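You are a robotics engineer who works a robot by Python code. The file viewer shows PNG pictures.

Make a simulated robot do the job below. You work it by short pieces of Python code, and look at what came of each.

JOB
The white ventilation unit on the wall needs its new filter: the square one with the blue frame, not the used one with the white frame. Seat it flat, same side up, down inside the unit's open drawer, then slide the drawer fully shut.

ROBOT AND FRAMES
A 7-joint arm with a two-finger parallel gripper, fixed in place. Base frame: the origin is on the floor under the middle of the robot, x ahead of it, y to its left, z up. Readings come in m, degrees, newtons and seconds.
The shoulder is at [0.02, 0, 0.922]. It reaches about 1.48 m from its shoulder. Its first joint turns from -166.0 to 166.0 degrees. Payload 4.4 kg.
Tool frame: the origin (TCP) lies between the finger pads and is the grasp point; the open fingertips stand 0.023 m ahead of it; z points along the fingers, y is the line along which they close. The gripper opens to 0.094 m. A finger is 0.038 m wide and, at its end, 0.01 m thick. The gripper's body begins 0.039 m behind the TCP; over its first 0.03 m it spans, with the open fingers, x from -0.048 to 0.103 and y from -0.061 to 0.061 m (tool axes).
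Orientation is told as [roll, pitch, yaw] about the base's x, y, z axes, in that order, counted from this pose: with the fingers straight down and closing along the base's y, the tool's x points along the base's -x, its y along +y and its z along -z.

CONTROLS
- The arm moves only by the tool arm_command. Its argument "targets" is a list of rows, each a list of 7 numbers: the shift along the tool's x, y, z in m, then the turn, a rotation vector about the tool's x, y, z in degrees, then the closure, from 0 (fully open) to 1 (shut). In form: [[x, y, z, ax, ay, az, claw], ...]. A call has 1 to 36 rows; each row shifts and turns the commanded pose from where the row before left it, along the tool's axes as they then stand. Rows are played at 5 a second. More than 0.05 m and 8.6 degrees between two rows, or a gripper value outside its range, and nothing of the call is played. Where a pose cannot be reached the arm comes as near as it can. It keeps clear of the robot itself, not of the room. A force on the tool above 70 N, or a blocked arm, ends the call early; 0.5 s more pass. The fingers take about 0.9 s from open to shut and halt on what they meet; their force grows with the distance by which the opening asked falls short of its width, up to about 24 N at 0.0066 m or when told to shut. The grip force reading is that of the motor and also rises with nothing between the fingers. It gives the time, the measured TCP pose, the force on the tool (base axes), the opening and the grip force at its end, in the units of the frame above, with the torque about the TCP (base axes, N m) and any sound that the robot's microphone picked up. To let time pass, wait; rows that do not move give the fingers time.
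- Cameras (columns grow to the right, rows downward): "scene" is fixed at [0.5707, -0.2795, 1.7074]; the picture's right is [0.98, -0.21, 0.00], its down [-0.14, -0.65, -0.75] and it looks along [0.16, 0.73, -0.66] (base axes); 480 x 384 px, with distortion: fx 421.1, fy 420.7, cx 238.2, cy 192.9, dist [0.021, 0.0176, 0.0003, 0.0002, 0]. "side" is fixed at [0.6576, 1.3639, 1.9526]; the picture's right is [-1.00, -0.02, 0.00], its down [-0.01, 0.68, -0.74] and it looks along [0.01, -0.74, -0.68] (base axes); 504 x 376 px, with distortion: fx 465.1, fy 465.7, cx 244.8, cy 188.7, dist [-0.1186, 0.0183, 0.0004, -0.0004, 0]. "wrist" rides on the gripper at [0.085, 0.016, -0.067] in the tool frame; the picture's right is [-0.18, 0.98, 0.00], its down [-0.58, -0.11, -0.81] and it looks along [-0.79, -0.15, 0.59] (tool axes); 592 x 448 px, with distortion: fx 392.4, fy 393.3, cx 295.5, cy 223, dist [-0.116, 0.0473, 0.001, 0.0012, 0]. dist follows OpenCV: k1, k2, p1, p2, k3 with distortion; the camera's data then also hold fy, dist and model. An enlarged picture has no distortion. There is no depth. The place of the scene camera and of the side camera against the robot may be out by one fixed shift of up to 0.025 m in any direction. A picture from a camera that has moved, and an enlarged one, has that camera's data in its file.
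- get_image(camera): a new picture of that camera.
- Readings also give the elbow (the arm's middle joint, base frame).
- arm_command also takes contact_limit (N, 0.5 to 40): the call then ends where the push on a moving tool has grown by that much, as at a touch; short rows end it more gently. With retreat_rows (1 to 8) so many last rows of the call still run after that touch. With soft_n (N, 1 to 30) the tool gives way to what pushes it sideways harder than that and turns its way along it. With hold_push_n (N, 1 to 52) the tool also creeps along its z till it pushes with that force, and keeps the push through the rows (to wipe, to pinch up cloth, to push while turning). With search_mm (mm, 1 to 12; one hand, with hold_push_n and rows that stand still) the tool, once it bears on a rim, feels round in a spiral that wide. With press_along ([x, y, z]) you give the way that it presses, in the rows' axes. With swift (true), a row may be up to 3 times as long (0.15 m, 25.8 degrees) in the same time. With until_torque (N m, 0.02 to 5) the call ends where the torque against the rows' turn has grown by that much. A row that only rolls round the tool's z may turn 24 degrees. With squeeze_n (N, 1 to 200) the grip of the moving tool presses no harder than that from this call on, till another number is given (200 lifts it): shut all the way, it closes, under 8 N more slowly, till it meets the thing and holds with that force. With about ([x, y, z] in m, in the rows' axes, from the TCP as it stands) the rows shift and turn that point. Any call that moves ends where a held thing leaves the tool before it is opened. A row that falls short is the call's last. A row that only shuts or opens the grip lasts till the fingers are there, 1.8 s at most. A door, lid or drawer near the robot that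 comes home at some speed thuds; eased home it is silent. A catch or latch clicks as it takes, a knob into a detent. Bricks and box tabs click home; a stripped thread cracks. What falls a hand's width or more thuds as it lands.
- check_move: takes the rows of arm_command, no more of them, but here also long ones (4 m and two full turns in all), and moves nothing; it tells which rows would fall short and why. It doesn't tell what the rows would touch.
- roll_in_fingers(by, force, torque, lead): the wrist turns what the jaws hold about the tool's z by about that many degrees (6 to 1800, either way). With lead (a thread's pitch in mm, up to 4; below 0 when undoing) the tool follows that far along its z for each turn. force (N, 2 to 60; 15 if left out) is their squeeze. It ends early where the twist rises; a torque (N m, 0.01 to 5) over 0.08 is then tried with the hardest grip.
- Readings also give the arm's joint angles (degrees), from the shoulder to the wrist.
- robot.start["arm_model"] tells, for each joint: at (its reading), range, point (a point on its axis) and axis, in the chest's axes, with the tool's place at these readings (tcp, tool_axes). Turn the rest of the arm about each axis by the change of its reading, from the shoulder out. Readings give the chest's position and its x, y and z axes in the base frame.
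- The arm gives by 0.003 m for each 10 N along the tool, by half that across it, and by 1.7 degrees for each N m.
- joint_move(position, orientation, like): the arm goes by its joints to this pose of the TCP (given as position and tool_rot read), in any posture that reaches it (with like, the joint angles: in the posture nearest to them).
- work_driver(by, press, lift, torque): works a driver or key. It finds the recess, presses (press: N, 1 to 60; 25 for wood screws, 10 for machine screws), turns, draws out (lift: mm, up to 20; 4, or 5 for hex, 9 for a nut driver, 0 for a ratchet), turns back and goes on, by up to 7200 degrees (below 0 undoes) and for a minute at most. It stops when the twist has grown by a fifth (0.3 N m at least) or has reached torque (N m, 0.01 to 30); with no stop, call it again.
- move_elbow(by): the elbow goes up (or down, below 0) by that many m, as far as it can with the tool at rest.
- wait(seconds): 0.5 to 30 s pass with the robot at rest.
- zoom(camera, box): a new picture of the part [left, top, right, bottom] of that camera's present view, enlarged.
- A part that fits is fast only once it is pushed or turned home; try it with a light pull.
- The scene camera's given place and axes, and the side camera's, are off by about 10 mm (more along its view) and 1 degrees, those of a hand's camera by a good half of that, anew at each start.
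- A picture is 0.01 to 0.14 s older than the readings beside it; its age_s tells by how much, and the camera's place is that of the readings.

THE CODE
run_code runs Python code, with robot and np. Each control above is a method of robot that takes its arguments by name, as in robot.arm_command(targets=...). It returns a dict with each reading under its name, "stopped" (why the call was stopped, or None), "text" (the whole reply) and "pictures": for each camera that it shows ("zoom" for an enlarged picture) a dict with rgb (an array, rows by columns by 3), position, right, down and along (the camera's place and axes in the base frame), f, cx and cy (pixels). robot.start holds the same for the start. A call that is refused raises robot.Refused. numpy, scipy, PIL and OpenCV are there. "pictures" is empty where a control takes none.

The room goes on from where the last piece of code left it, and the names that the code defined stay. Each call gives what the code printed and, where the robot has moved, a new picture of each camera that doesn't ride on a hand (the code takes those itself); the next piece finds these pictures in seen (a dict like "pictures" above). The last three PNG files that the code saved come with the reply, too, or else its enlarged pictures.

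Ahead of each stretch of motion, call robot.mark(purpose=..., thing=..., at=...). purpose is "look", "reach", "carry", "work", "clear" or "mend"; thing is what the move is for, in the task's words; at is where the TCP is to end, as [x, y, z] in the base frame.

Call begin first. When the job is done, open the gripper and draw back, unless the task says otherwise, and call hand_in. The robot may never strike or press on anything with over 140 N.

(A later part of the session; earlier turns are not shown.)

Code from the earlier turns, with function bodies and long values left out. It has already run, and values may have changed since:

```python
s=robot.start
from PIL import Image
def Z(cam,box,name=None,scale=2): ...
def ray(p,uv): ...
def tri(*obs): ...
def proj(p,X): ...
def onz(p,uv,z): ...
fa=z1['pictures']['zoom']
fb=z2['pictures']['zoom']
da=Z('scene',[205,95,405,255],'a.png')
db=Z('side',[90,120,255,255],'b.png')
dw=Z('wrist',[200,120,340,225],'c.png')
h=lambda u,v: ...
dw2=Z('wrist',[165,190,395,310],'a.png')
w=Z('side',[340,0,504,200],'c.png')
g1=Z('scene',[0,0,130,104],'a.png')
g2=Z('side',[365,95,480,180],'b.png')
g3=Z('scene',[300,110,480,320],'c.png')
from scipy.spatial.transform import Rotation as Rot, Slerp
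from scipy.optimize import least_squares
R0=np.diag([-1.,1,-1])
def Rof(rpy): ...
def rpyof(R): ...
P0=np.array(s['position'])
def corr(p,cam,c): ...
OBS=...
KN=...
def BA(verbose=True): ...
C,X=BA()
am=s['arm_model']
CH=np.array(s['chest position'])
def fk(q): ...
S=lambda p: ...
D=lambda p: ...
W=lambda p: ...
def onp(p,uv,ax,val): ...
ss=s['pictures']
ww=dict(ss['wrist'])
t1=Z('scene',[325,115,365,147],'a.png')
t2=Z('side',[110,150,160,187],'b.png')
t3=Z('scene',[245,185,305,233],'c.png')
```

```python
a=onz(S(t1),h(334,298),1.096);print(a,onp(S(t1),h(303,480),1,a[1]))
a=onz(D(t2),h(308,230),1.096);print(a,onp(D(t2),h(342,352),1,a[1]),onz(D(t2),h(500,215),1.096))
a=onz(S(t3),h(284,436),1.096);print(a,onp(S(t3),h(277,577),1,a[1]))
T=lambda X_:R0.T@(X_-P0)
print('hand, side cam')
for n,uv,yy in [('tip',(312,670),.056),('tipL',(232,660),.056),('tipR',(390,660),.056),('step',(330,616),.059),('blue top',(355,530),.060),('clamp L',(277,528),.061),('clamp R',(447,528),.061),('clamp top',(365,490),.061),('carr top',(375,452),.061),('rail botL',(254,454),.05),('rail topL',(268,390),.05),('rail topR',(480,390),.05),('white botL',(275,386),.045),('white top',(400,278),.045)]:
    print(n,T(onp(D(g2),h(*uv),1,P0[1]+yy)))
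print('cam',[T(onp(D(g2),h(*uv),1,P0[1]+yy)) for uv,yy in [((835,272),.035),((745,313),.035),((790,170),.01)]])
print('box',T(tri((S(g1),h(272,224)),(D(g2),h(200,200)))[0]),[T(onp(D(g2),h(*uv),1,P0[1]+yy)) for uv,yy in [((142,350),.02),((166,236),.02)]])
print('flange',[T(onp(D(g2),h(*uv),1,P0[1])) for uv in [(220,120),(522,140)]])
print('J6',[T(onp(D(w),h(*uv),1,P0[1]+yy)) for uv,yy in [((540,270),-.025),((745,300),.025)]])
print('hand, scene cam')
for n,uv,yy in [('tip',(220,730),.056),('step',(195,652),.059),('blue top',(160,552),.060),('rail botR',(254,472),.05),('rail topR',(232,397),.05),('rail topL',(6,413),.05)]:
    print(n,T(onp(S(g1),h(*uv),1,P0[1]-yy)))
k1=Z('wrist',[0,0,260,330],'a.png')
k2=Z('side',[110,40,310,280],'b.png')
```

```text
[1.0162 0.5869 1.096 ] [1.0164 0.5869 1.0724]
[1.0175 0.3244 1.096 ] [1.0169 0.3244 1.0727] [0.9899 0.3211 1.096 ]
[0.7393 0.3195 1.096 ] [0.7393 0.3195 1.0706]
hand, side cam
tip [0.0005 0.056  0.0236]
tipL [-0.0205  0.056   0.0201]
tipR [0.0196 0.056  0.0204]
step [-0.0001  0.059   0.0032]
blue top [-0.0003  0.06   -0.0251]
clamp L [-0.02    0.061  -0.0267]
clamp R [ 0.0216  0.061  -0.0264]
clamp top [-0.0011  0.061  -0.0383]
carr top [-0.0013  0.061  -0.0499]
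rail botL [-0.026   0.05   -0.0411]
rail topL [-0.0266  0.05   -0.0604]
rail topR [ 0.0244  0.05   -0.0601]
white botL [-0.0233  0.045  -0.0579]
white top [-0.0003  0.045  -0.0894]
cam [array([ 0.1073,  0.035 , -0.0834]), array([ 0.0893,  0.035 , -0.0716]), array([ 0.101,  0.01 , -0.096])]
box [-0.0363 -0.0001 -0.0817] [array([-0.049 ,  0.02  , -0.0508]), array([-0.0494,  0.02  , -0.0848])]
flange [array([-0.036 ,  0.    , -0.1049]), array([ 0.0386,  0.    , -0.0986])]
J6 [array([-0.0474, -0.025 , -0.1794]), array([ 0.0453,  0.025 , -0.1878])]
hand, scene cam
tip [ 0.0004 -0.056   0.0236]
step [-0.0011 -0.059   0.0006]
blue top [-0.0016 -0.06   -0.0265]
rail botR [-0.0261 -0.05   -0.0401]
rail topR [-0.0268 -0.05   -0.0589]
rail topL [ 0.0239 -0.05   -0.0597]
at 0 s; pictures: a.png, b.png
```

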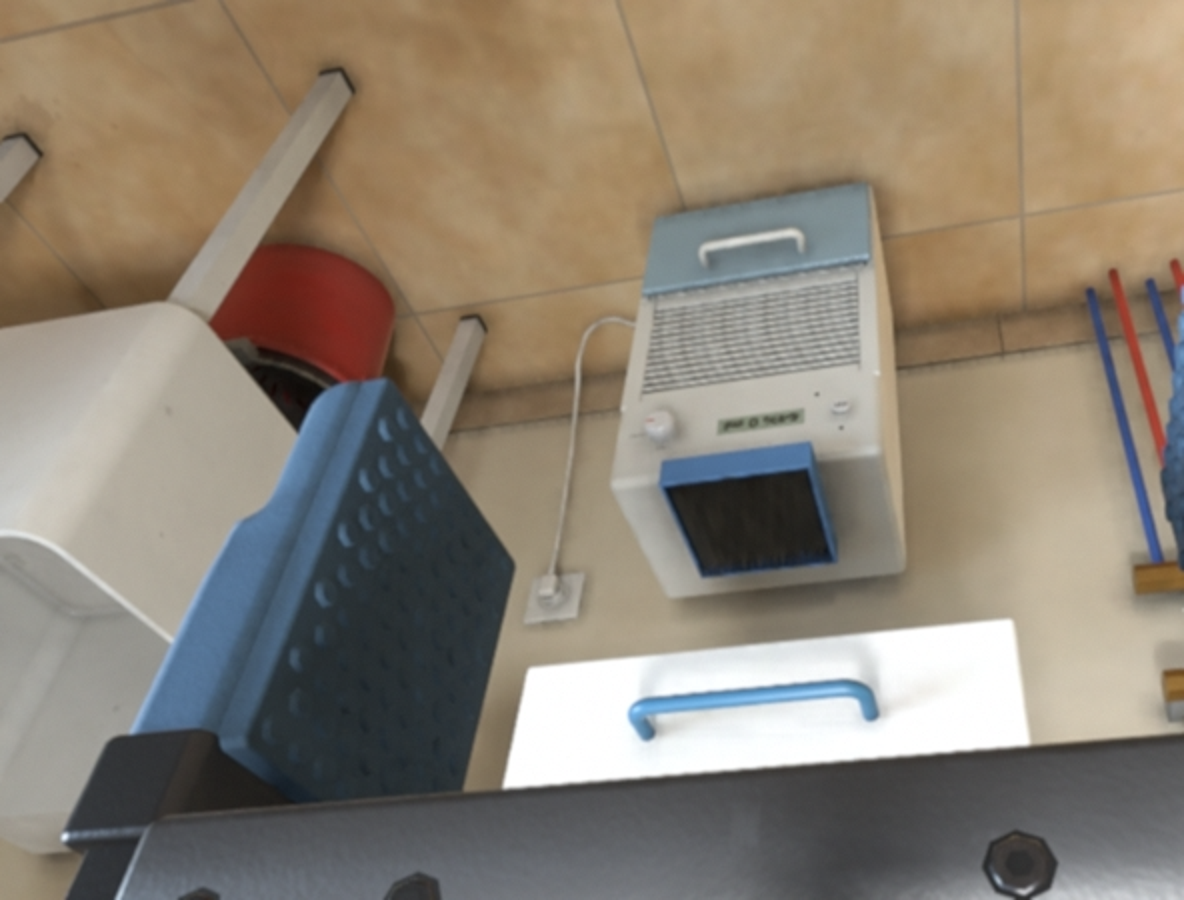

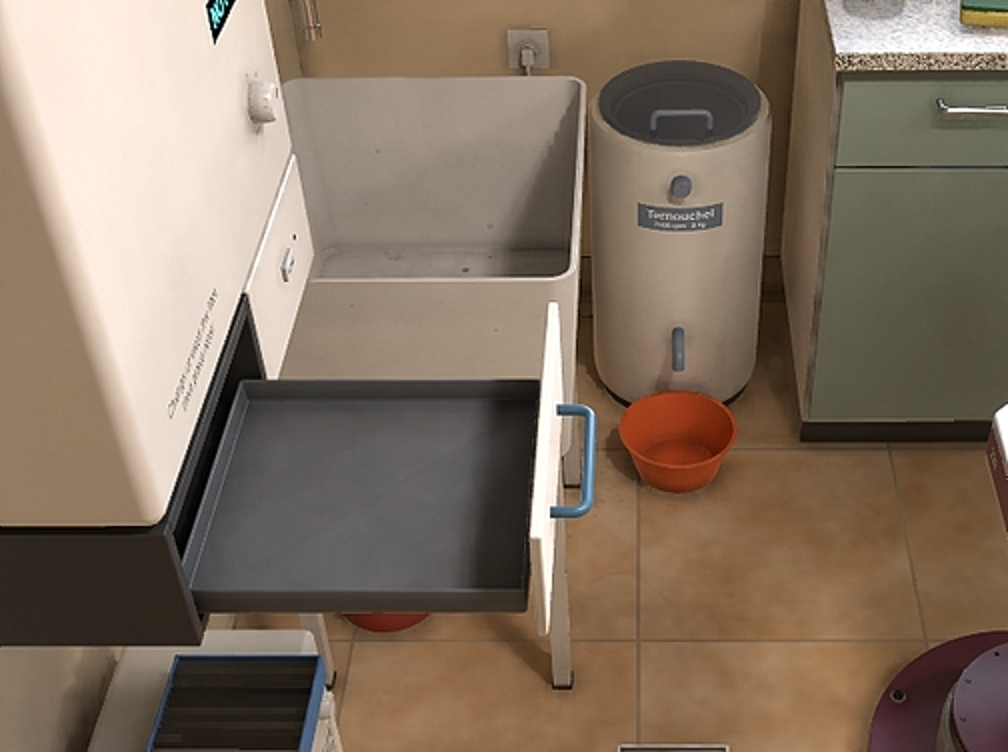

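```python
k1['R']=R0
print('sink rim',tri((W(k1),h(25,535)),(D(k2),h(568,276))),'foot',tri((W(k1),h(337,78)),(D(k2),h(563,686))),'tile',tri((W(k1),h(416,313)),(D(k2),h(350,641))))
def Rtool(yaw,pitch,sg):
    y,p=np.radians([yaw,pitch])
    z=np.array([np.cos(y)*np.cos(p),np.sin(y)*np.cos(p),-np.sin(p)])
    x=sg*np.array([-np.sin(y),np.cos(y),0])
    return np.stack([x,np.cross(z,x),z],1)
RG=np.array(am['range'])
def ik(P,R,q0,fix=None,w=1e-4):
    q0=np.array(q0,float)
    def r(q):
        p,Rr,_=fk(q)
        e=[p-P,0.3*Rot.from_matrix(Rr@R.T).as_rotvec(),w*np.radians(q-q0)]
        if fix: e.append([np.radians(q[fix[0]]-fix[1])])
        return np.concatenate(e)
    o=least_squares(r,np.clip(q0,RG[:,0]+.01,RG[:,1]-.01),bounds=(RG[:,0],RG[:,1]))
    return o.x,np.linalg.norm(o.fun[:6])
BOX={'panel':([.718,.304,1.058],[.732,.605,1.173]),'handle':([.675,.38,1.108],[.72,.527,1.123]),'tray':([.73,.32,1.068],[1.02,.59,1.097]),'unit':([1.0,.045,1.055],[1.4,.61,1.9]),'dehum':([1.06,.165,0],[1.33,.50,.561]),'knob':([.975,.15,1.28],[1.01,.19,1.32])}
def dbox(P,b):
    P=np.atleast_2d(P);return np.linalg.norm(np.maximum(0,np.maximum(np.array(b[0])-P,P-np.array(b[1]))),axis=1).min()
def armclear(q):
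    _,_,pts=fk(q)
    L=np.concatenate([np.linspace(pts[i],pts[i+1],25) for i in range(1,6)])
    return min((round(dbox(L,b),3),n) for n,b in BOX.items())
G=np.array([1.036,.331,.582])
for sg in(1,-1):
  for j3 in(0,20,40,60,80):
    q,e=ik(G,Rtool(0,0,sg),[-21,50,j3,60,20,-57,sg*90],fix=(2,j3))
    print(sg,q.round(0),round(e,4),fk(q)[2][3],armclear(q))
def rows_from(poses,P,R):
    rows=[]
    for Pn,Rn,c in poses:
        rows.append([*(R.T@(Pn-P)),*Rot.from_matrix(R.T@Rn).as_rotvec(degrees=True),c]);P,R=Pn,Rn
    return [[float(v) for v in r] for r in rows]
for sg in(1,-1):
    r=robot.check_move(targets=rows_from([(np.array([.9,.33,.6]),Rtool(0,0,sg),0)],P0,R0))
    print(r)
```

```text
sink rim (array([ 0.7402, -0.1824,  0.8607]), [0.0005, 0.0005]) foot (array([ 0.7839, -0.2049, -0.0109]), [0.002, 0.002]) tile (array([ 1.1632, -0.2937, -0.003 ]), [0.0036, 0.0036])
1 [-22.  66.   0.  93.  23. -71.  82.] 0.0 [0.6148 0.2348 1.1502] (np.float64(0.056), 'panel')
1 [-22.  56.  20.  82.  23. -70.  82.] 0.0 [0.599  0.2285 1.142 ] (np.float64(0.069), 'panel')
1 [-22.  47.  40.  67.  24. -66.  80.] 0.0 [0.5668 0.2158 1.1233] (np.float64(0.096), 'panel')
1 [-22.  38.  60.  51.  25. -61.  78.] 0.0 [0.5202 0.1974 1.091 ] (np.float64(0.133), 'dehum')
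1 [-22.  32.  80.  30.  27. -55.  74.] 0.0 [0.4615 0.1743 1.0393] (np.float64(0.133), 'dehum')
-1 [-22.  66.   0.  93.  23. -71. -98.] 0.0 [0.6148 0.2346 1.1502] (np.float64(0.056), 'panel')
-1 [-22.  56.  20.  82.  23. -70. -98.] 0.0 [0.599  0.2284 1.142 ] (np.float64(0.069), 'panel')
-1 [ -22.   47.   40.   67.   24.  -66. -100.] 0.0 [0.5668 0.2157 1.1234] (np.float64(0.096), 'panel')
-1 [ -22.   38.   60.   51.   25.  -61. -102.] 0.0 [0.5203 0.1973 1.0911] (np.float64(0.133), 'dehum')
-1 [ -22.   32.   80.   30.   27.  -55. -106.] 0.0 [0.4616 0.1742 1.0394] (np.float64(0.133), 'dehum')
{'stopped': None, 'text': 'would fall short: row 1 (row 1: joint 3, 7 at its end (1 is at the shoulder); short by 0.393 m and 50.0 degrees; another posture of the arm reaches the last pose)', 'would fall short': 'row 1 (row 1: joint 3, 7 at its end (1 is at the shoulder); short by 0.393 m and 50.0 degrees; another posture of the arm reaches the last pose)', 'pictures': {}}
{'stopped': None, 'text': 'every row is in reach', 'every row is in reach': '', 'pictures': {}}
at 0 s; pictures: scene, side
```

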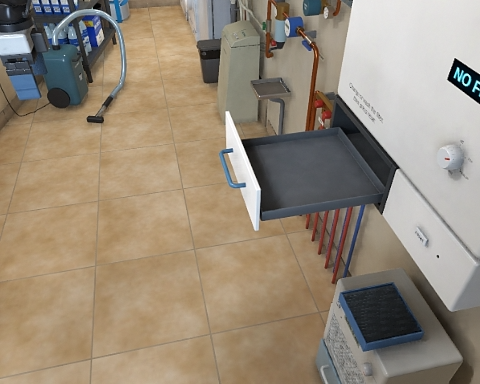

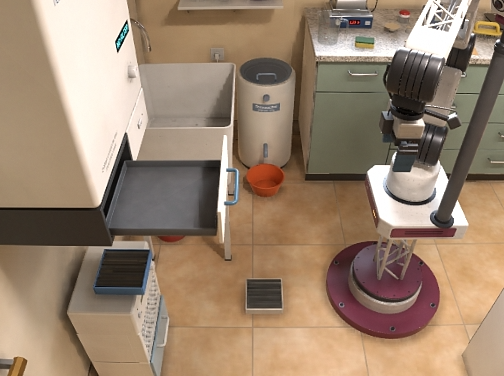

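```python
HP=np.array([[x,y,z] for x in(-.02,.02) for y in(-.061,.061) for z in(.023,-.05)]+[[.11,y,z] for y in(-.005,.04) for z in(-.065,-.1)]+[[-.05,y,z] for y in(-.02,.02) for z in(-.05,-.09)]+[[x,y,z] for x in(-.055,.055) for y in(-.055,.055) for z in(-.13,-.22)])
def handclear(P,R):
    L=P+HP@R.T
    return min((round(dbox(L,b),3),n) for n,b in BOX.items())
PG=np.array([.955,.331,.583]);RGp=Rtool(0,0,1)
q0=np.array(s['joint angles'])
for j3 in(60,70,80):
    qg,e=ik(PG,RGp,[-21,50,j3,60,20,-57,90],fix=(2,j3));print(qg.round(1),e)
    for t in np.linspace(0,1,13):
        q=q0+(qg-q0)*t;p,R,pts=fk(q)
        print('  ',round(t,2),p,R[:,2].round(2),armclear(q),handclear(p,R))
print(rpyof(RGp))
```

```text
[-23.6  34.   60.   61.5  25.6 -67.7  79.7] 1.250823467022733e-08
   0.0 [0.3297 0.5618 1.325 ] [-0. -0. -1.] (np.float64(0.465), 'handle') (np.float64(0.371), 'handle')
   0.08 [0.3958 0.6133 1.2663] [ 0.04  0.13 -0.99] (np.float64(0.383), 'panel') (np.float64(0.288), 'handle')
   0.17 [0.4659 0.6533 1.2058] [ 0.1   0.25 -0.96] (np.float64(0.297), 'panel') (np.float64(0.215), 'handle')
   0.25 [0.5385 0.6803 1.1438] [ 0.18  0.36 -0.92] (np.float64(0.214), 'panel') (np.float64(0.149), 'panel')
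   0.33 [0.6121 0.6935 1.0806] [ 0.28  0.44 -0.85] (np.float64(0.142), 'panel') (np.float64(0.087), 'panel')
   0.42 [0.6846 0.692  1.0166] [ 0.39  0.49 -0.78] (np.float64(0.083), 'panel') (np.float64(0.031), 'panel')
   0.5 [0.7534 0.6756 0.9522] [ 0.52  0.51 -0.69] (np.float64(0.036), 'panel') (np.float64(0.013), 'tray')
   0.58 [0.8162 0.6448 0.8877] [ 0.64  0.49 -0.59] (np.float64(0.055), 'handle') (np.float64(0.002), 'panel')
   0.67 [0.8702 0.6005 0.8235] [ 0.75  0.44 -0.49] (np.float64(0.072), 'handle') (np.float64(0.08), 'panel')
   0.75 [0.913  0.5444 0.7604] [ 0.86  0.36 -0.37] (np.float64(0.086), 'handle') (np.float64(0.166), 'panel')
   0.83 [0.9424 0.4789 0.6989] [ 0.93  0.25 -0.25] (np.float64(0.108), 'handle') (np.float64(0.129), 'dehum')
   0.92 [0.9567 0.4067 0.6395] [ 0.98  0.13 -0.13] (np.float64(0.119), 'panel') (np.float64(0.087), 'dehum')
   1.0 [0.955 0.331 0.583] [ 1.  0. -0.] (np.float64(0.142), 'panel') (np.float64(0.082), 'dehum')
[-23.6  29.6  70.   52.6  26.3 -64.7  78.1] 1.3352527546185734e-08
   0.0 [0.3297 0.5618 1.325 ] [-0. -0. -1.] (np.float64(0.465), 'handle') (np.float64(0.371), 'handle')
   0.08 [0.3961 0.6141 1.2671] [ 0.04  0.13 -0.99] (np.float64(0.383), 'panel') (np.float64(0.288), 'handle')
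   0.17 [0.4665 0.6548 1.2072] [ 0.1   0.26 -0.96] (np.float64(0.297), 'panel') (np.float64(0.215), 'handle')
   0.25 [0.5396 0.6825 1.1455] [ 0.18  0.36 -0.92] (np.float64(0.214), 'panel') (np.float64(0.148), 'panel')
   0.33 [0.6136 0.6962 1.0825] [ 0.28  0.44 -0.85] (np.float64(0.141), 'panel') (np.float64(0.086), 'panel')
   0.42 [0.6863 0.6951 1.0185] [ 0.39  0.49 -0.78] (np.float64(0.082), 'panel') (np.float64(0.031), 'panel')
   0.5 [0.7554 0.679  0.9539] [ 0.51  0.51 -0.69] (np.float64(0.034), 'panel') (np.float64(0.011), 'panel')
   0.58 [0.8183 0.6482 0.8891] [ 0.64  0.5  -0.59] (np.float64(0.053), 'panel') (np.float64(0.001), 'tray')
   0.67 [0.8723 0.6037 0.8247] [ 0.75  0.45 -0.48] (np.float64(0.077), 'handle') (np.float64(0.08), 'panel')
   0.75 [0.9149 0.5472 0.7612] [ 0.85  0.37 -0.37] (np.float64(0.095), 'handle') (np.float64(0.166), 'panel')
   0.83 [0.9439 0.481  0.6993] [ 0.93  0.26 -0.25] (np.float64(0.12), 'panel') (np.float64(0.127), 'dehum')
   0.92 [0.9576 0.4079 0.6397] [ 0.98  0.13 -0.13] (np.float64(0.138), 'panel') (np.float64(0.086), 'dehum')
   1.0 [0.955 0.331 0.583] [ 1.  0. -0.] (np.float64(0.165), 'panel') (np.float64(0.082), 'dehum')
[-23.6  25.6  80.   42.9  27.1 -61.4  76.2] 1.6851948525111668e-08
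   0.0 [0.3297 0.5618 1.325 ] [-0. -0. -1.] (np.float64(0.465), 'handle') (np.float64(0.371), 'handle')
   0.08 [0.3965 0.6153 1.2683] [ 0.04  0.13 -0.99] (np.float64(0.383), 'panel') (np.float64(0.288), 'handle')
   0.17 [0.4676 0.6571 1.2091] [ 0.1   0.26 -0.96] (np.float64(0.297), 'panel') (np.float64(0.215), 'handle')
   0.25 [0.5413 0.6858 1.1479] [ 0.18  0.36 -0.91] (np.float64(0.213), 'panel') (np.float64(0.147), 'panel')
   0.33 [0.6159 0.7002 1.085 ] [ 0.28  0.45 -0.85] (np.float64(0.14), 'panel') (np.float64(0.085), 'panel')
   0.42 [0.6892 0.6996 1.0209] [ 0.39  0.5  -0.77] (np.float64(0.082), 'panel') (np.float64(0.031), 'panel')
   0.5 [0.7586 0.6838 0.9559] [ 0.51  0.52 -0.68] (np.float64(0.031), 'panel') (np.float64(0.007), 'panel')
   0.58 [0.8217 0.6529 0.8907] [ 0.63  0.51 -0.59] (np.float64(0.051), 'panel') (np.float64(0.0), 'tray')
   0.67 [0.8756 0.6081 0.8258] [ 0.75  0.46 -0.48] (np.float64(0.08), 'panel') (np.float64(0.081), 'panel')
   0.75 [0.9179 0.551  0.7619] [ 0.85  0.37 -0.37] (np.float64(0.106), 'handle') (np.float64(0.167), 'panel')
   0.83 [0.9462 0.4838 0.6996] [ 0.93  0.26 -0.25] (np.float64(0.133), 'panel') (np.float64(0.125), 'dehum')
   0.92 [0.959  0.4094 0.6397] [ 0.98  0.14 -0.13] (np.float64(0.159), 'panel') (np.float64(0.085), 'dehum')
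   1.0 [0.955 0.331 0.583] [1. 0. 0.] (np.float64(0.193), 'panel') (np.float64(0.082), 'dehum')
[ 90.   0. -90.]
at 0 s; pictures: none, as the robot has not moved
```

```python
for V in([.72,.33,.62],[.76,.31,.60],[.80,.30,.59],[.76,.33,.585]):
  for j3 in(70,80):
    qg,e=ik(np.array(V),RGp,[-21,50,j3,60,20,-57,90],fix=(2,j3))
    cl=[];dev=0
    for t in np.linspace(0,1,41):
        q=q0+(qg-q0)*t;p,R,pts=fk(q);cl.append((armclear(q)[0],handclear(p,R)[0]))
        d=(np.array(V)-P0);d/=np.linalg.norm(d);dev=max(dev,np.linalg.norm(np.cross(p-P0,d)))
    print(V,qg.round(1),np.min(cl,0),round(dev,3))
```

```text
[0.72, 0.33, 0.62] [-32.3  16.5  70.   81.2  32.9 -79.6  83.3] [0.147 0.081] 0.237
[0.72, 0.33, 0.62] [-32.3  10.1  80.   73.8  33.3 -76.4  81.2] [0.145 0.08 ] 0.237
[0.76, 0.31, 0.6] [-28.9  19.4  70.   77.3  29.5 -78.4  83.5] [0.123 0.055] 0.243
[0.76, 0.31, 0.6] [-28.9  13.4  80.   69.6  29.9 -75.2  81.6] [0.121 0.054] 0.244
[0.8, 0.3, 0.59] [-26.5  21.6  70.   73.1  27.3 -76.3  83.1] [0.102 0.032] 0.247
[0.8, 0.3, 0.59] [-26.5  15.9  80.   65.1  27.8 -73.1  81.3] [0.101 0.031] 0.249
[0.76, 0.33, 0.585] [-30.4  21.4  70.   75.3  31.1 -78.5  83.1] [0.13  0.058] 0.246
[0.76, 0.33, 0.585] [-30.4  15.5  80.   67.4  31.5 -75.4  81.2] [0.128 0.057] 0.247
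at 0 s; pictures: none, as the robot has not moved
```

```python
for V,yw,pt in(([.66,.38,.70],15,15),([.68,.38,.70],15,20),([.66,.40,.74],20,25),([.70,.37,.66],12,15),([.64,.38,.72],15,20)):
  for j3 in(75,):
    qg,e=ik(np.array(V),Rtool(yw,pt,1),[-21,50,j3,60,20,-57,90],fix=(2,j3))
    cl=[];dev=0
    for t in np.linspace(0,1,41):
        q=q0+(qg-q0)*t;p,R,pts=fk(q);cl.append((armclear(q)[0],handclear(p,R)[0]))
        d=(np.array(V)-P0);d/=np.linalg.norm(d);dev=max(dev,np.linalg.norm(np.cross(p-P0,d)))
    print(V,qg.round(1),np.min(cl,0),round(dev,3),rpyof(Rtool(yw,pt,1)))
```

```text
[0.66, 0.38, 0.7] [-35.3  -2.5  75.   87.6  23.7 -56.5  81.9] [0.168 0.093] 0.168 [ 75.   0. -75.]
[0.68, 0.38, 0.7] [-34.   -3.1  75.   85.7  23.9 -49.1  80.5] [0.156 0.079] 0.161 [ 70.   0. -75.]
[0.66, 0.4, 0.74] [-35.2  -9.2  75.   87.6  21.9 -39.7  79.4] [0.162 0.087] 0.136 [ 65.   0. -70.]
[0.7, 0.37, 0.66] [-33.1   3.5  75.   82.5  24.4 -57.4  82. ] [0.15  0.077] 0.182 [ 75.   0. -78.]
[0.64, 0.38, 0.72] [-36.3  -7.2  75.   90.1  26.5 -49.8  79.7] [0.177 0.102] 0.156 [ 70.   0. -75.]
at 0 s; pictures: none, as the robot has not moved
```

```python
from scipy.interpolate import CubicSpline, PchipInterpolator
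def brief(r): print(r['text'])
CUR={}
def play(poses,**kw):
    rows=rows_from(poses,CUR['P'],CUR['R'])
    r=robot.arm_command(targets=rows,**kw)
    if r['stopped'] is None: CUR['P'],CUR['R']=poses[-1][0].copy(),poses[-1][1].copy()
    else: CUR['P'],CUR['R']=np.array(r['position']),Rof(r['tool_rot'])
    CUR['r']=r
    return r
def ease(n,a=0.25,b=0.3):
    t=(np.arange(n)+.5)/n
    v=np.minimum(1,np.minimum(t/a if a else 1,(1-t)/b if b else 1));return np.cumsum(v)/v.sum()
robot.mark(purpose='reach',thing='new filter with the blue frame',at=[1.036,.331,.582])
V=np.array([.64,.38,.70]);RV=Rtool(15,15,1)
qv,e=ik(V,RV,[-30,0,73,80,20,-57,90],fix=(2,73))
r=robot.joint_move(position=V.tolist(),orientation=rpyof(RV).tolist(),like=qv.tolist());brief(r)
CUR.update(P=V.copy(),R=RV.copy())
q=r['joint angles']
if r['stopped'] is None and q[5]<-30 and q[2]>55:
    ps=[]
    for t in ease(10):
        k=1-(1-t)**2
        ps.append((np.array([V[0]+(PG[0]-V[0])*t,V[1]+(PG[1]-V[1])*k,V[2]+(PG[2]-V[2])*k]),Rtool(15*(1-k),15*(1-k),1),0))
    r=play(ps);brief(r)
    print(armclear(r['joint angles']),list(r['pictures']))
    w1=robot.get_image(camera='wrist')['pictures']['wrist'];w1['R']=Rof(r['tool_rot'])
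    Image.fromarray(w1['rgb']).resize((1184,896),Image.BICUBIC).save('a.png')
```

```text
time_s: 5.1
position: [0.6399, 0.3794, 0.6999]
tool_rot: [74.9, -0.3, -75.0]
force: [0.0, -0.1, -0.1]
torque: [0.01, 0.0, 0.0]
grip_width: 0.0941
gripper_force: 0.0
joint angles: [-36.5, -1.8, 72.8, 90.8, 24.6, -58.2, 82.1]
elbow: [0.2829, 0.1946, 1.3236]
chest position: [0.0009, 0.0003, 0.9229]
chest axes: [[1.0, 0.0, 0.0], [0.0, 1.0, 0.0], [0.0, 0.0, 1.0]]
Traceback (most recent call last):
  File "code12", line 26, in <module>
    r=play(ps);brief(r)
  File "code12", line 7, in play
    r=robot.arm_command(targets=rows,**kw)
Refused: row 3 steps farther than a row can; nothing moved
at 5 s; pictures: scene, side
```

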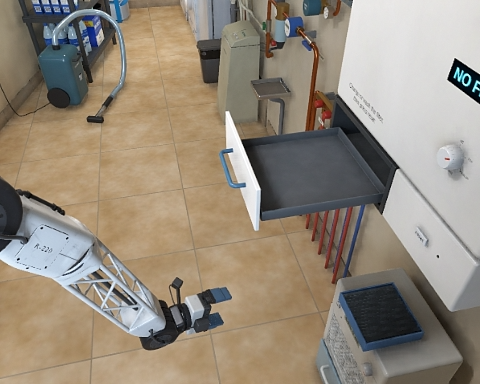

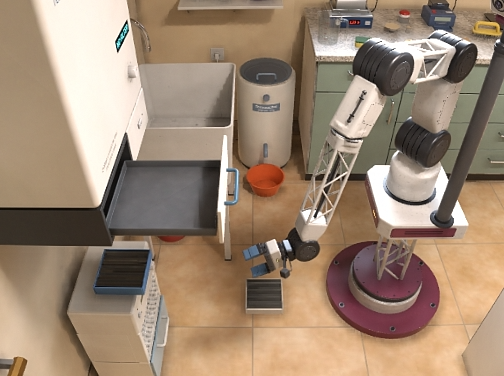

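```python
ps=[]
for t in ease(12):
    k=1-(1-t)**2
    ps.append((np.array([V[0]+(PG[0]-V[0])*t,V[1]+(PG[1]-V[1])*k,V[2]+(PG[2]-V[2])*k]),Rtool(15*(1-k),15*(1-k),1),0))
def steps(ps):
    a=np.array(rows_from(ps,CUR['P'],CUR['R']));return np.linalg.norm(a[:,:3],axis=1).max(),np.linalg.norm(a[:,3:6],axis=1).max()
q=np.array(r['joint angles'])
for P,R,c in ps: q,e=ik(P,R,q)
print(steps(ps),q.round(1),armclear(q))
if armclear(q)[0]>0.11:
    r=play(ps);brief(r)
    print(armclear(r['joint angles']),list(r['pictures']))
    w1=robot.get_image(camera='wrist')['pictures']['wrist'];w1['R']=Rof(r['tool_rot'])
    Image.fromarray(w1['rgb']).resize((1184,896),Image.BICUBIC).save('a.png')
    m1=Z('scene',[290,270,430,382],'b.png');m2=Z('side',[85,225,215,322],'c.png')
```

```text
(np.float64(0.042506053432192555), np.float64(3.7486548385274108)) [-23.6  35.9  56.   64.8  25.4 -68.7  80.2] (np.float64(0.133), 'panel')
time_s: 7.7
position: [0.953, 0.3307, 0.5838]
tool_rot: [89.9, 0.1, -90.0]
force: [0.7, -0.2, 0.0]
torque: [-0.03, 0.02, 0.0]
grip_width: 0.0941
gripper_force: 0.1
joint angles: [-23.6, 30.8, 66.8, 55.7, 25.9, -65.6, 78.8]
elbow: [0.478, 0.2013, 1.1179]
joints allow a turn about the tool's z of: [90.0, -250.0]
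chest position: [0.0009, 0.0003, 0.9229]
chest axes: [[1.0, 0.0, 0.0], [0.0, 1.0, 0.0], [0.0, 0.0, 1.0]]
(np.float64(0.157), 'panel') []
at 8 s; pictures: scene, side, a.png, b.png, c.png
```

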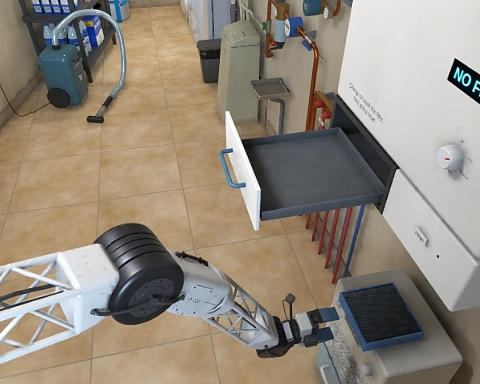

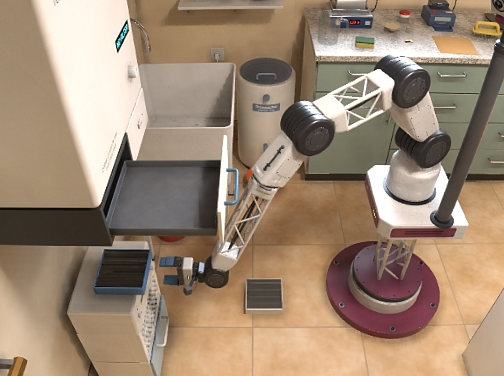

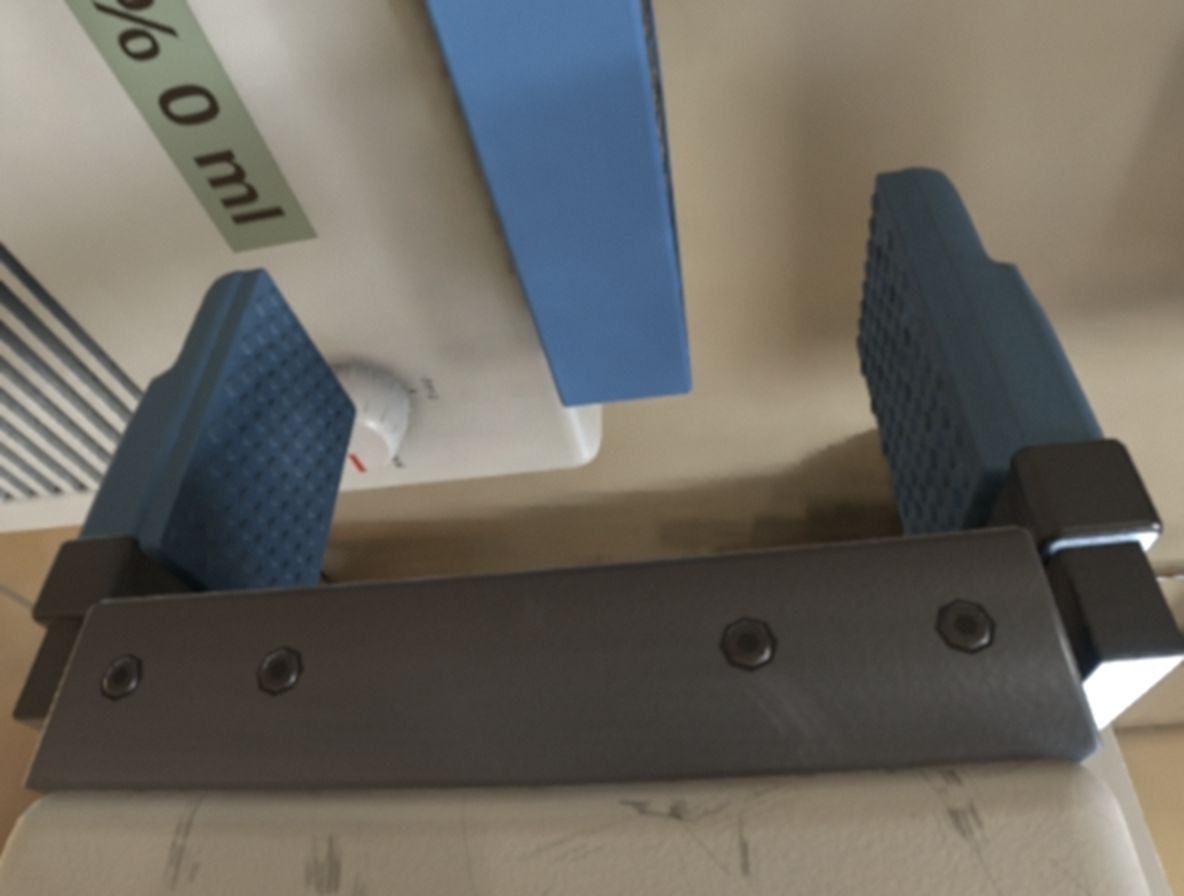

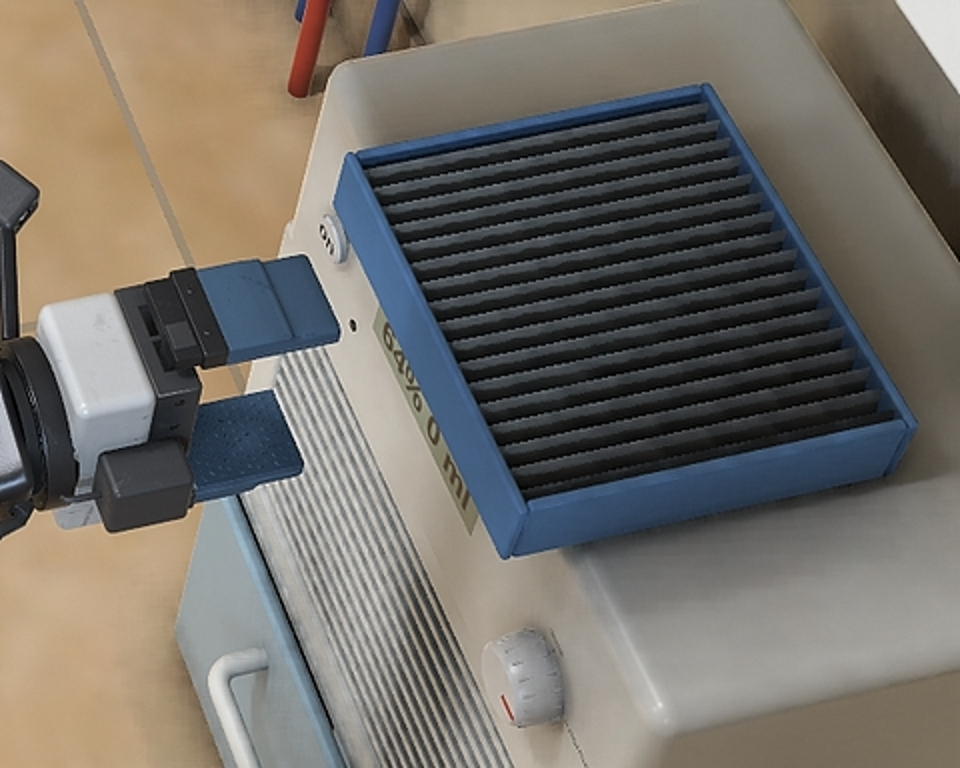

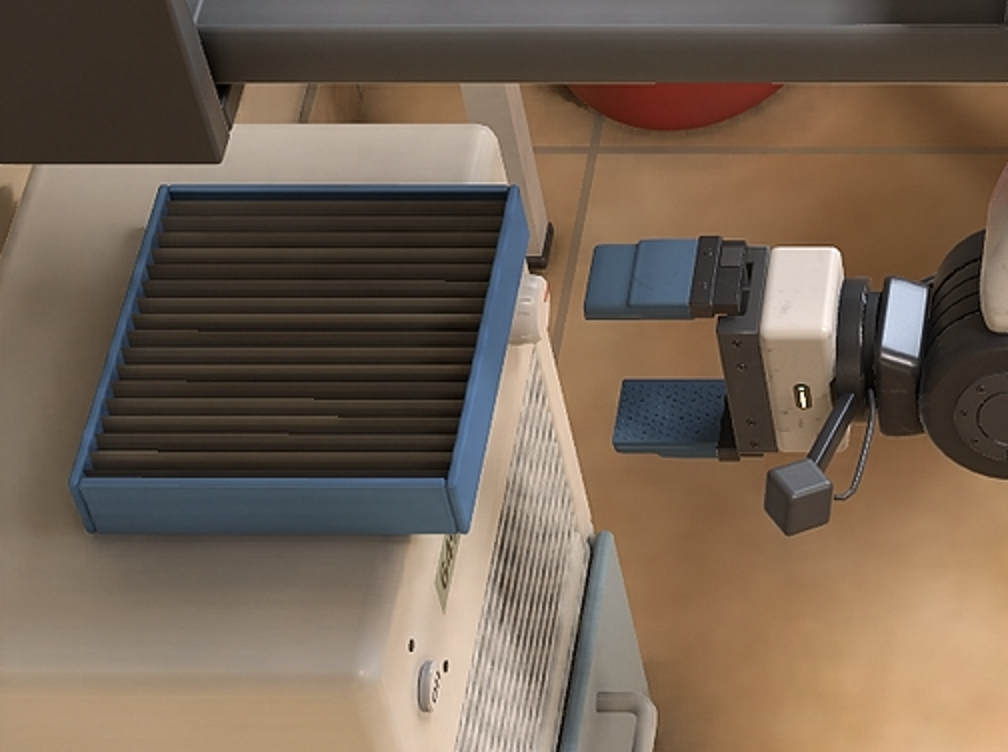

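```python
R1=Rof(r['tool_rot']);P1=np.array(r['position'])
print('cam in tool',R1.T@(w1['position']-P1),R0.T@(dw['position']-P0))
OBS['f_n-']=[('scene',m1,h(521,508)),('side',m2,h(517,187)),('wrist',dw,h(291,463)),('wrist',w1,h(689,391))]
OBS['fb_n-']=[('scene',m1,h(505,558)),('side',m2,h(528,235)),('wrist',dw,h(300,383)),('wrist',w1,h(565,406))]
OBS['f_n+']=[('scene',m1,h(349,155)),('side',m2,h(455,482)),('wrist',dw,h(785,400))]
OBS['fb_n+']=[('scene',m1,h(334,206)),('side',m2,h(467,531)),('wrist',dw,h(788,319))]
OBS['f_f-']=[('scene',m1,h(916,427)),('side',m2,h(162,186)),('wrist',dw,h(430,767))]
OBS['f_f+']=[('scene',m1,h(708,85)),('side',m2,h(73,482)),('wrist',dw,h(873,716))]
OBS['d_t-']=[('wrist',w1,h(317,237)),('wrist',dw,h(479,299))]
OBS['d_b-']=[('wrist',w1,h(235,252)),('wrist',dw,h(484,249)),('scene',m1,h(470,535))]
OBS['d_t+']=[('side',m2,h(436,584)),('wrist',dw,h(766,260))]
OBS['d_b+']=[('side',m2,h(445,609)),('wrist',dw,h(767,210)),('scene',m1,h(372,324))]
tp=lambda x,y:P1+R1@np.array([x*.019,y*.047,.023])
KN+=[('scene',m1,h(274,390),tp(1,-1)),('scene',m1,h(303,462),tp(-1,-1)),('scene',m1,h(338,341),tp(-1,1)),
     ('side',m2,h(624,380),tp(-1,-1)),('side',m2,h(613,444),tp(1,-1)),('side',m2,h(585,318),tp(1,1)),
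     ('wrist',w1,h(262,269),tp(1,-1)),('wrist',w1,h(356,411),tp(-1,-1)),('wrist',w1,h(878,175),tp(1,1)),('wrist',w1,h(858,345),tp(-1,1))]
C,X=BA()
for cam,p,uv,Xk in KN: print(cam,((proj(corr(p,cam,C),Xk)[0]-uv)/p['f']*np.linalg.norm(Xk-p['position'])*1000).round(1))
xn=X['f_n-'][0]
print('edges',onp(W(w1),h(427,0),0,xn),onp(W(w1),h(640,0),0,xn),onp(W(w1),h(495,210),0,xn),onp(W(w1),h(668,210),0,xn))
zb=X['fb_n-'][2]
print('dehum front top', onz(W(w1),h(590,455),zb-.003),onz(S(m1),h(657,715),zb-.003),onz(D(m2),h(368,678),zb-.003),onz(W(dw),h(1000,348),zb-.003))
```

```text
cam in tool [ 0.0865  0.0149 -0.0665] [ 0.086   0.0161 -0.0652]
cost 12.542983333410245 n 76
[-0.3  0.1 -0.4  0.4  0.3 -0.1 -0.3 -0.1 -0.4  0.  -0.9 -0.1  0.4  1.2
 -1.5  0.9  0.6  0.  -0.8  0.1 -1. ]
f_n- [1.0313 0.2416 0.5985] [0.0008 0.0009 0.0006]
f_f- [1.2082 0.2413 0.5982] [0.0012 0.0012 0.001 ]
f_f+ [1.207  0.4187 0.5987] [0.0013 0.0012 0.0012]
f_n+ [1.0312 0.4181 0.5988] [0.0011 0.001  0.0009]
fb_n- [1.0315 0.241  0.561 ] [0.0008 0.0009 0.0007]
fb_n+ [1.0306 0.4185 0.5606] [0.0013 0.001  0.0017]
h- [0.7184 0.3907 1.114 ] [0.0014 0.001  0.001 ]
h+ [0.7179 0.5203 1.114 ] [0.0013 0.0008 0.001 ]
pb- [0.7201 0.3063 1.0586] [0.0015 0.0011 0.0011]
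pb+ [0.7192 0.6031 1.0584] [0.0016 0.0008 0.0012]
pt- [0.7243 0.306  1.1697] [0.0016 0.0014 0.0011]
pt+ [0.7232 0.6035 1.17  ] [0.0014 0.0011 0.0011]
tf- [0.7379 0.3223 1.0933] [0.0014 0.0016 0.0014]
d_t- [1.0592 0.2954 0.499 ] [0.0027 0.0019 0.0019]
d_b- [1.0589 0.2956 0.4725] [0.0012 0.0009 0.0013]
d_t+ [1.0586 0.4048 0.4985] [0.0022 0.0016 0.003 ]
d_b+ [1.0574 0.4046 0.4743] [0.0014 0.0011 0.0018]
scene [ 0.3 -0.5]
side [-0.4 -0.7]
scene [-0.1 -0. ]
side [0.9 0.4]
scene [-1.1 -1.6]
scene [0.6 0.6]
scene [-0.1  1. ]
side [-0.2 -1. ]
side [-0.3 -1.2]
side [0.4 1.4]
wrist [ 0.  -0.8]
wrist [0.5 0.3]
wrist [-0.2 -0.8]
wrist [-0.2  1.5]
edges [1.0313 0.3624 0.5606] [1.0313 0.3548 0.5997] [1.0313 0.3136 0.5601] [1.0313 0.3064 0.5994]
dehum front top [1.053 0.186 0.558] [1.0634 0.1676 0.558 ] [1.0627 0.4949 0.558 ] [1.0605 0.4898 0.558 ]
at 8 s; pictures: none, as the robot has not moved
```

```python
G=np.array([1.033,.330,.5798])
ps=[(PG+(G-PG)*t,RGp,0.35*t) for t in ease(6,.2,.6)]
ps+=[(G,RGp,1.0),(G,RGp,1.0),(G,RGp,1.0)]
r=play(ps);brief(r)
w2=robot.get_image(camera='wrist')['pictures']['wrist'];w2['R']=Rof(r['tool_rot'])
Image.fromarray(w2['rgb']).resize((1184,896),Image.BICUBIC).save('a.png')
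m3=Z('scene',[290,270,430,382],'b.png');m4=Z('side',[85,225,215,322],'c.png')
```

```text
time_s: 10.3
position: [1.0323, 0.3295, 0.5818]
tool_rot: [90.0, 0.1, -90.0]
force: [-0.7, 0.2, 0.1]
mean force: [0.11, 0.21, -0.12]
torque: [0.01, -0.01, 0.02]
grip_width: 0.0395
gripper_force: 23.3
joint angles: [-21.5, 37.5, 61.8, 49.2, 24.6, -61.0, 77.5]
elbow: [0.5161, 0.1949, 1.0898]
joints allow a turn about the tool's z of: [100.0, -250.0]
chest position: [0.0009, 0.0003, 0.9229]
chest axes: [[1.0, 0.0, 0.0], [0.0, 1.0, 0.0], [0.0, 0.0, 1.0]]
at 10 s; pictures: scene, side, a.png, b.png, c.png
```

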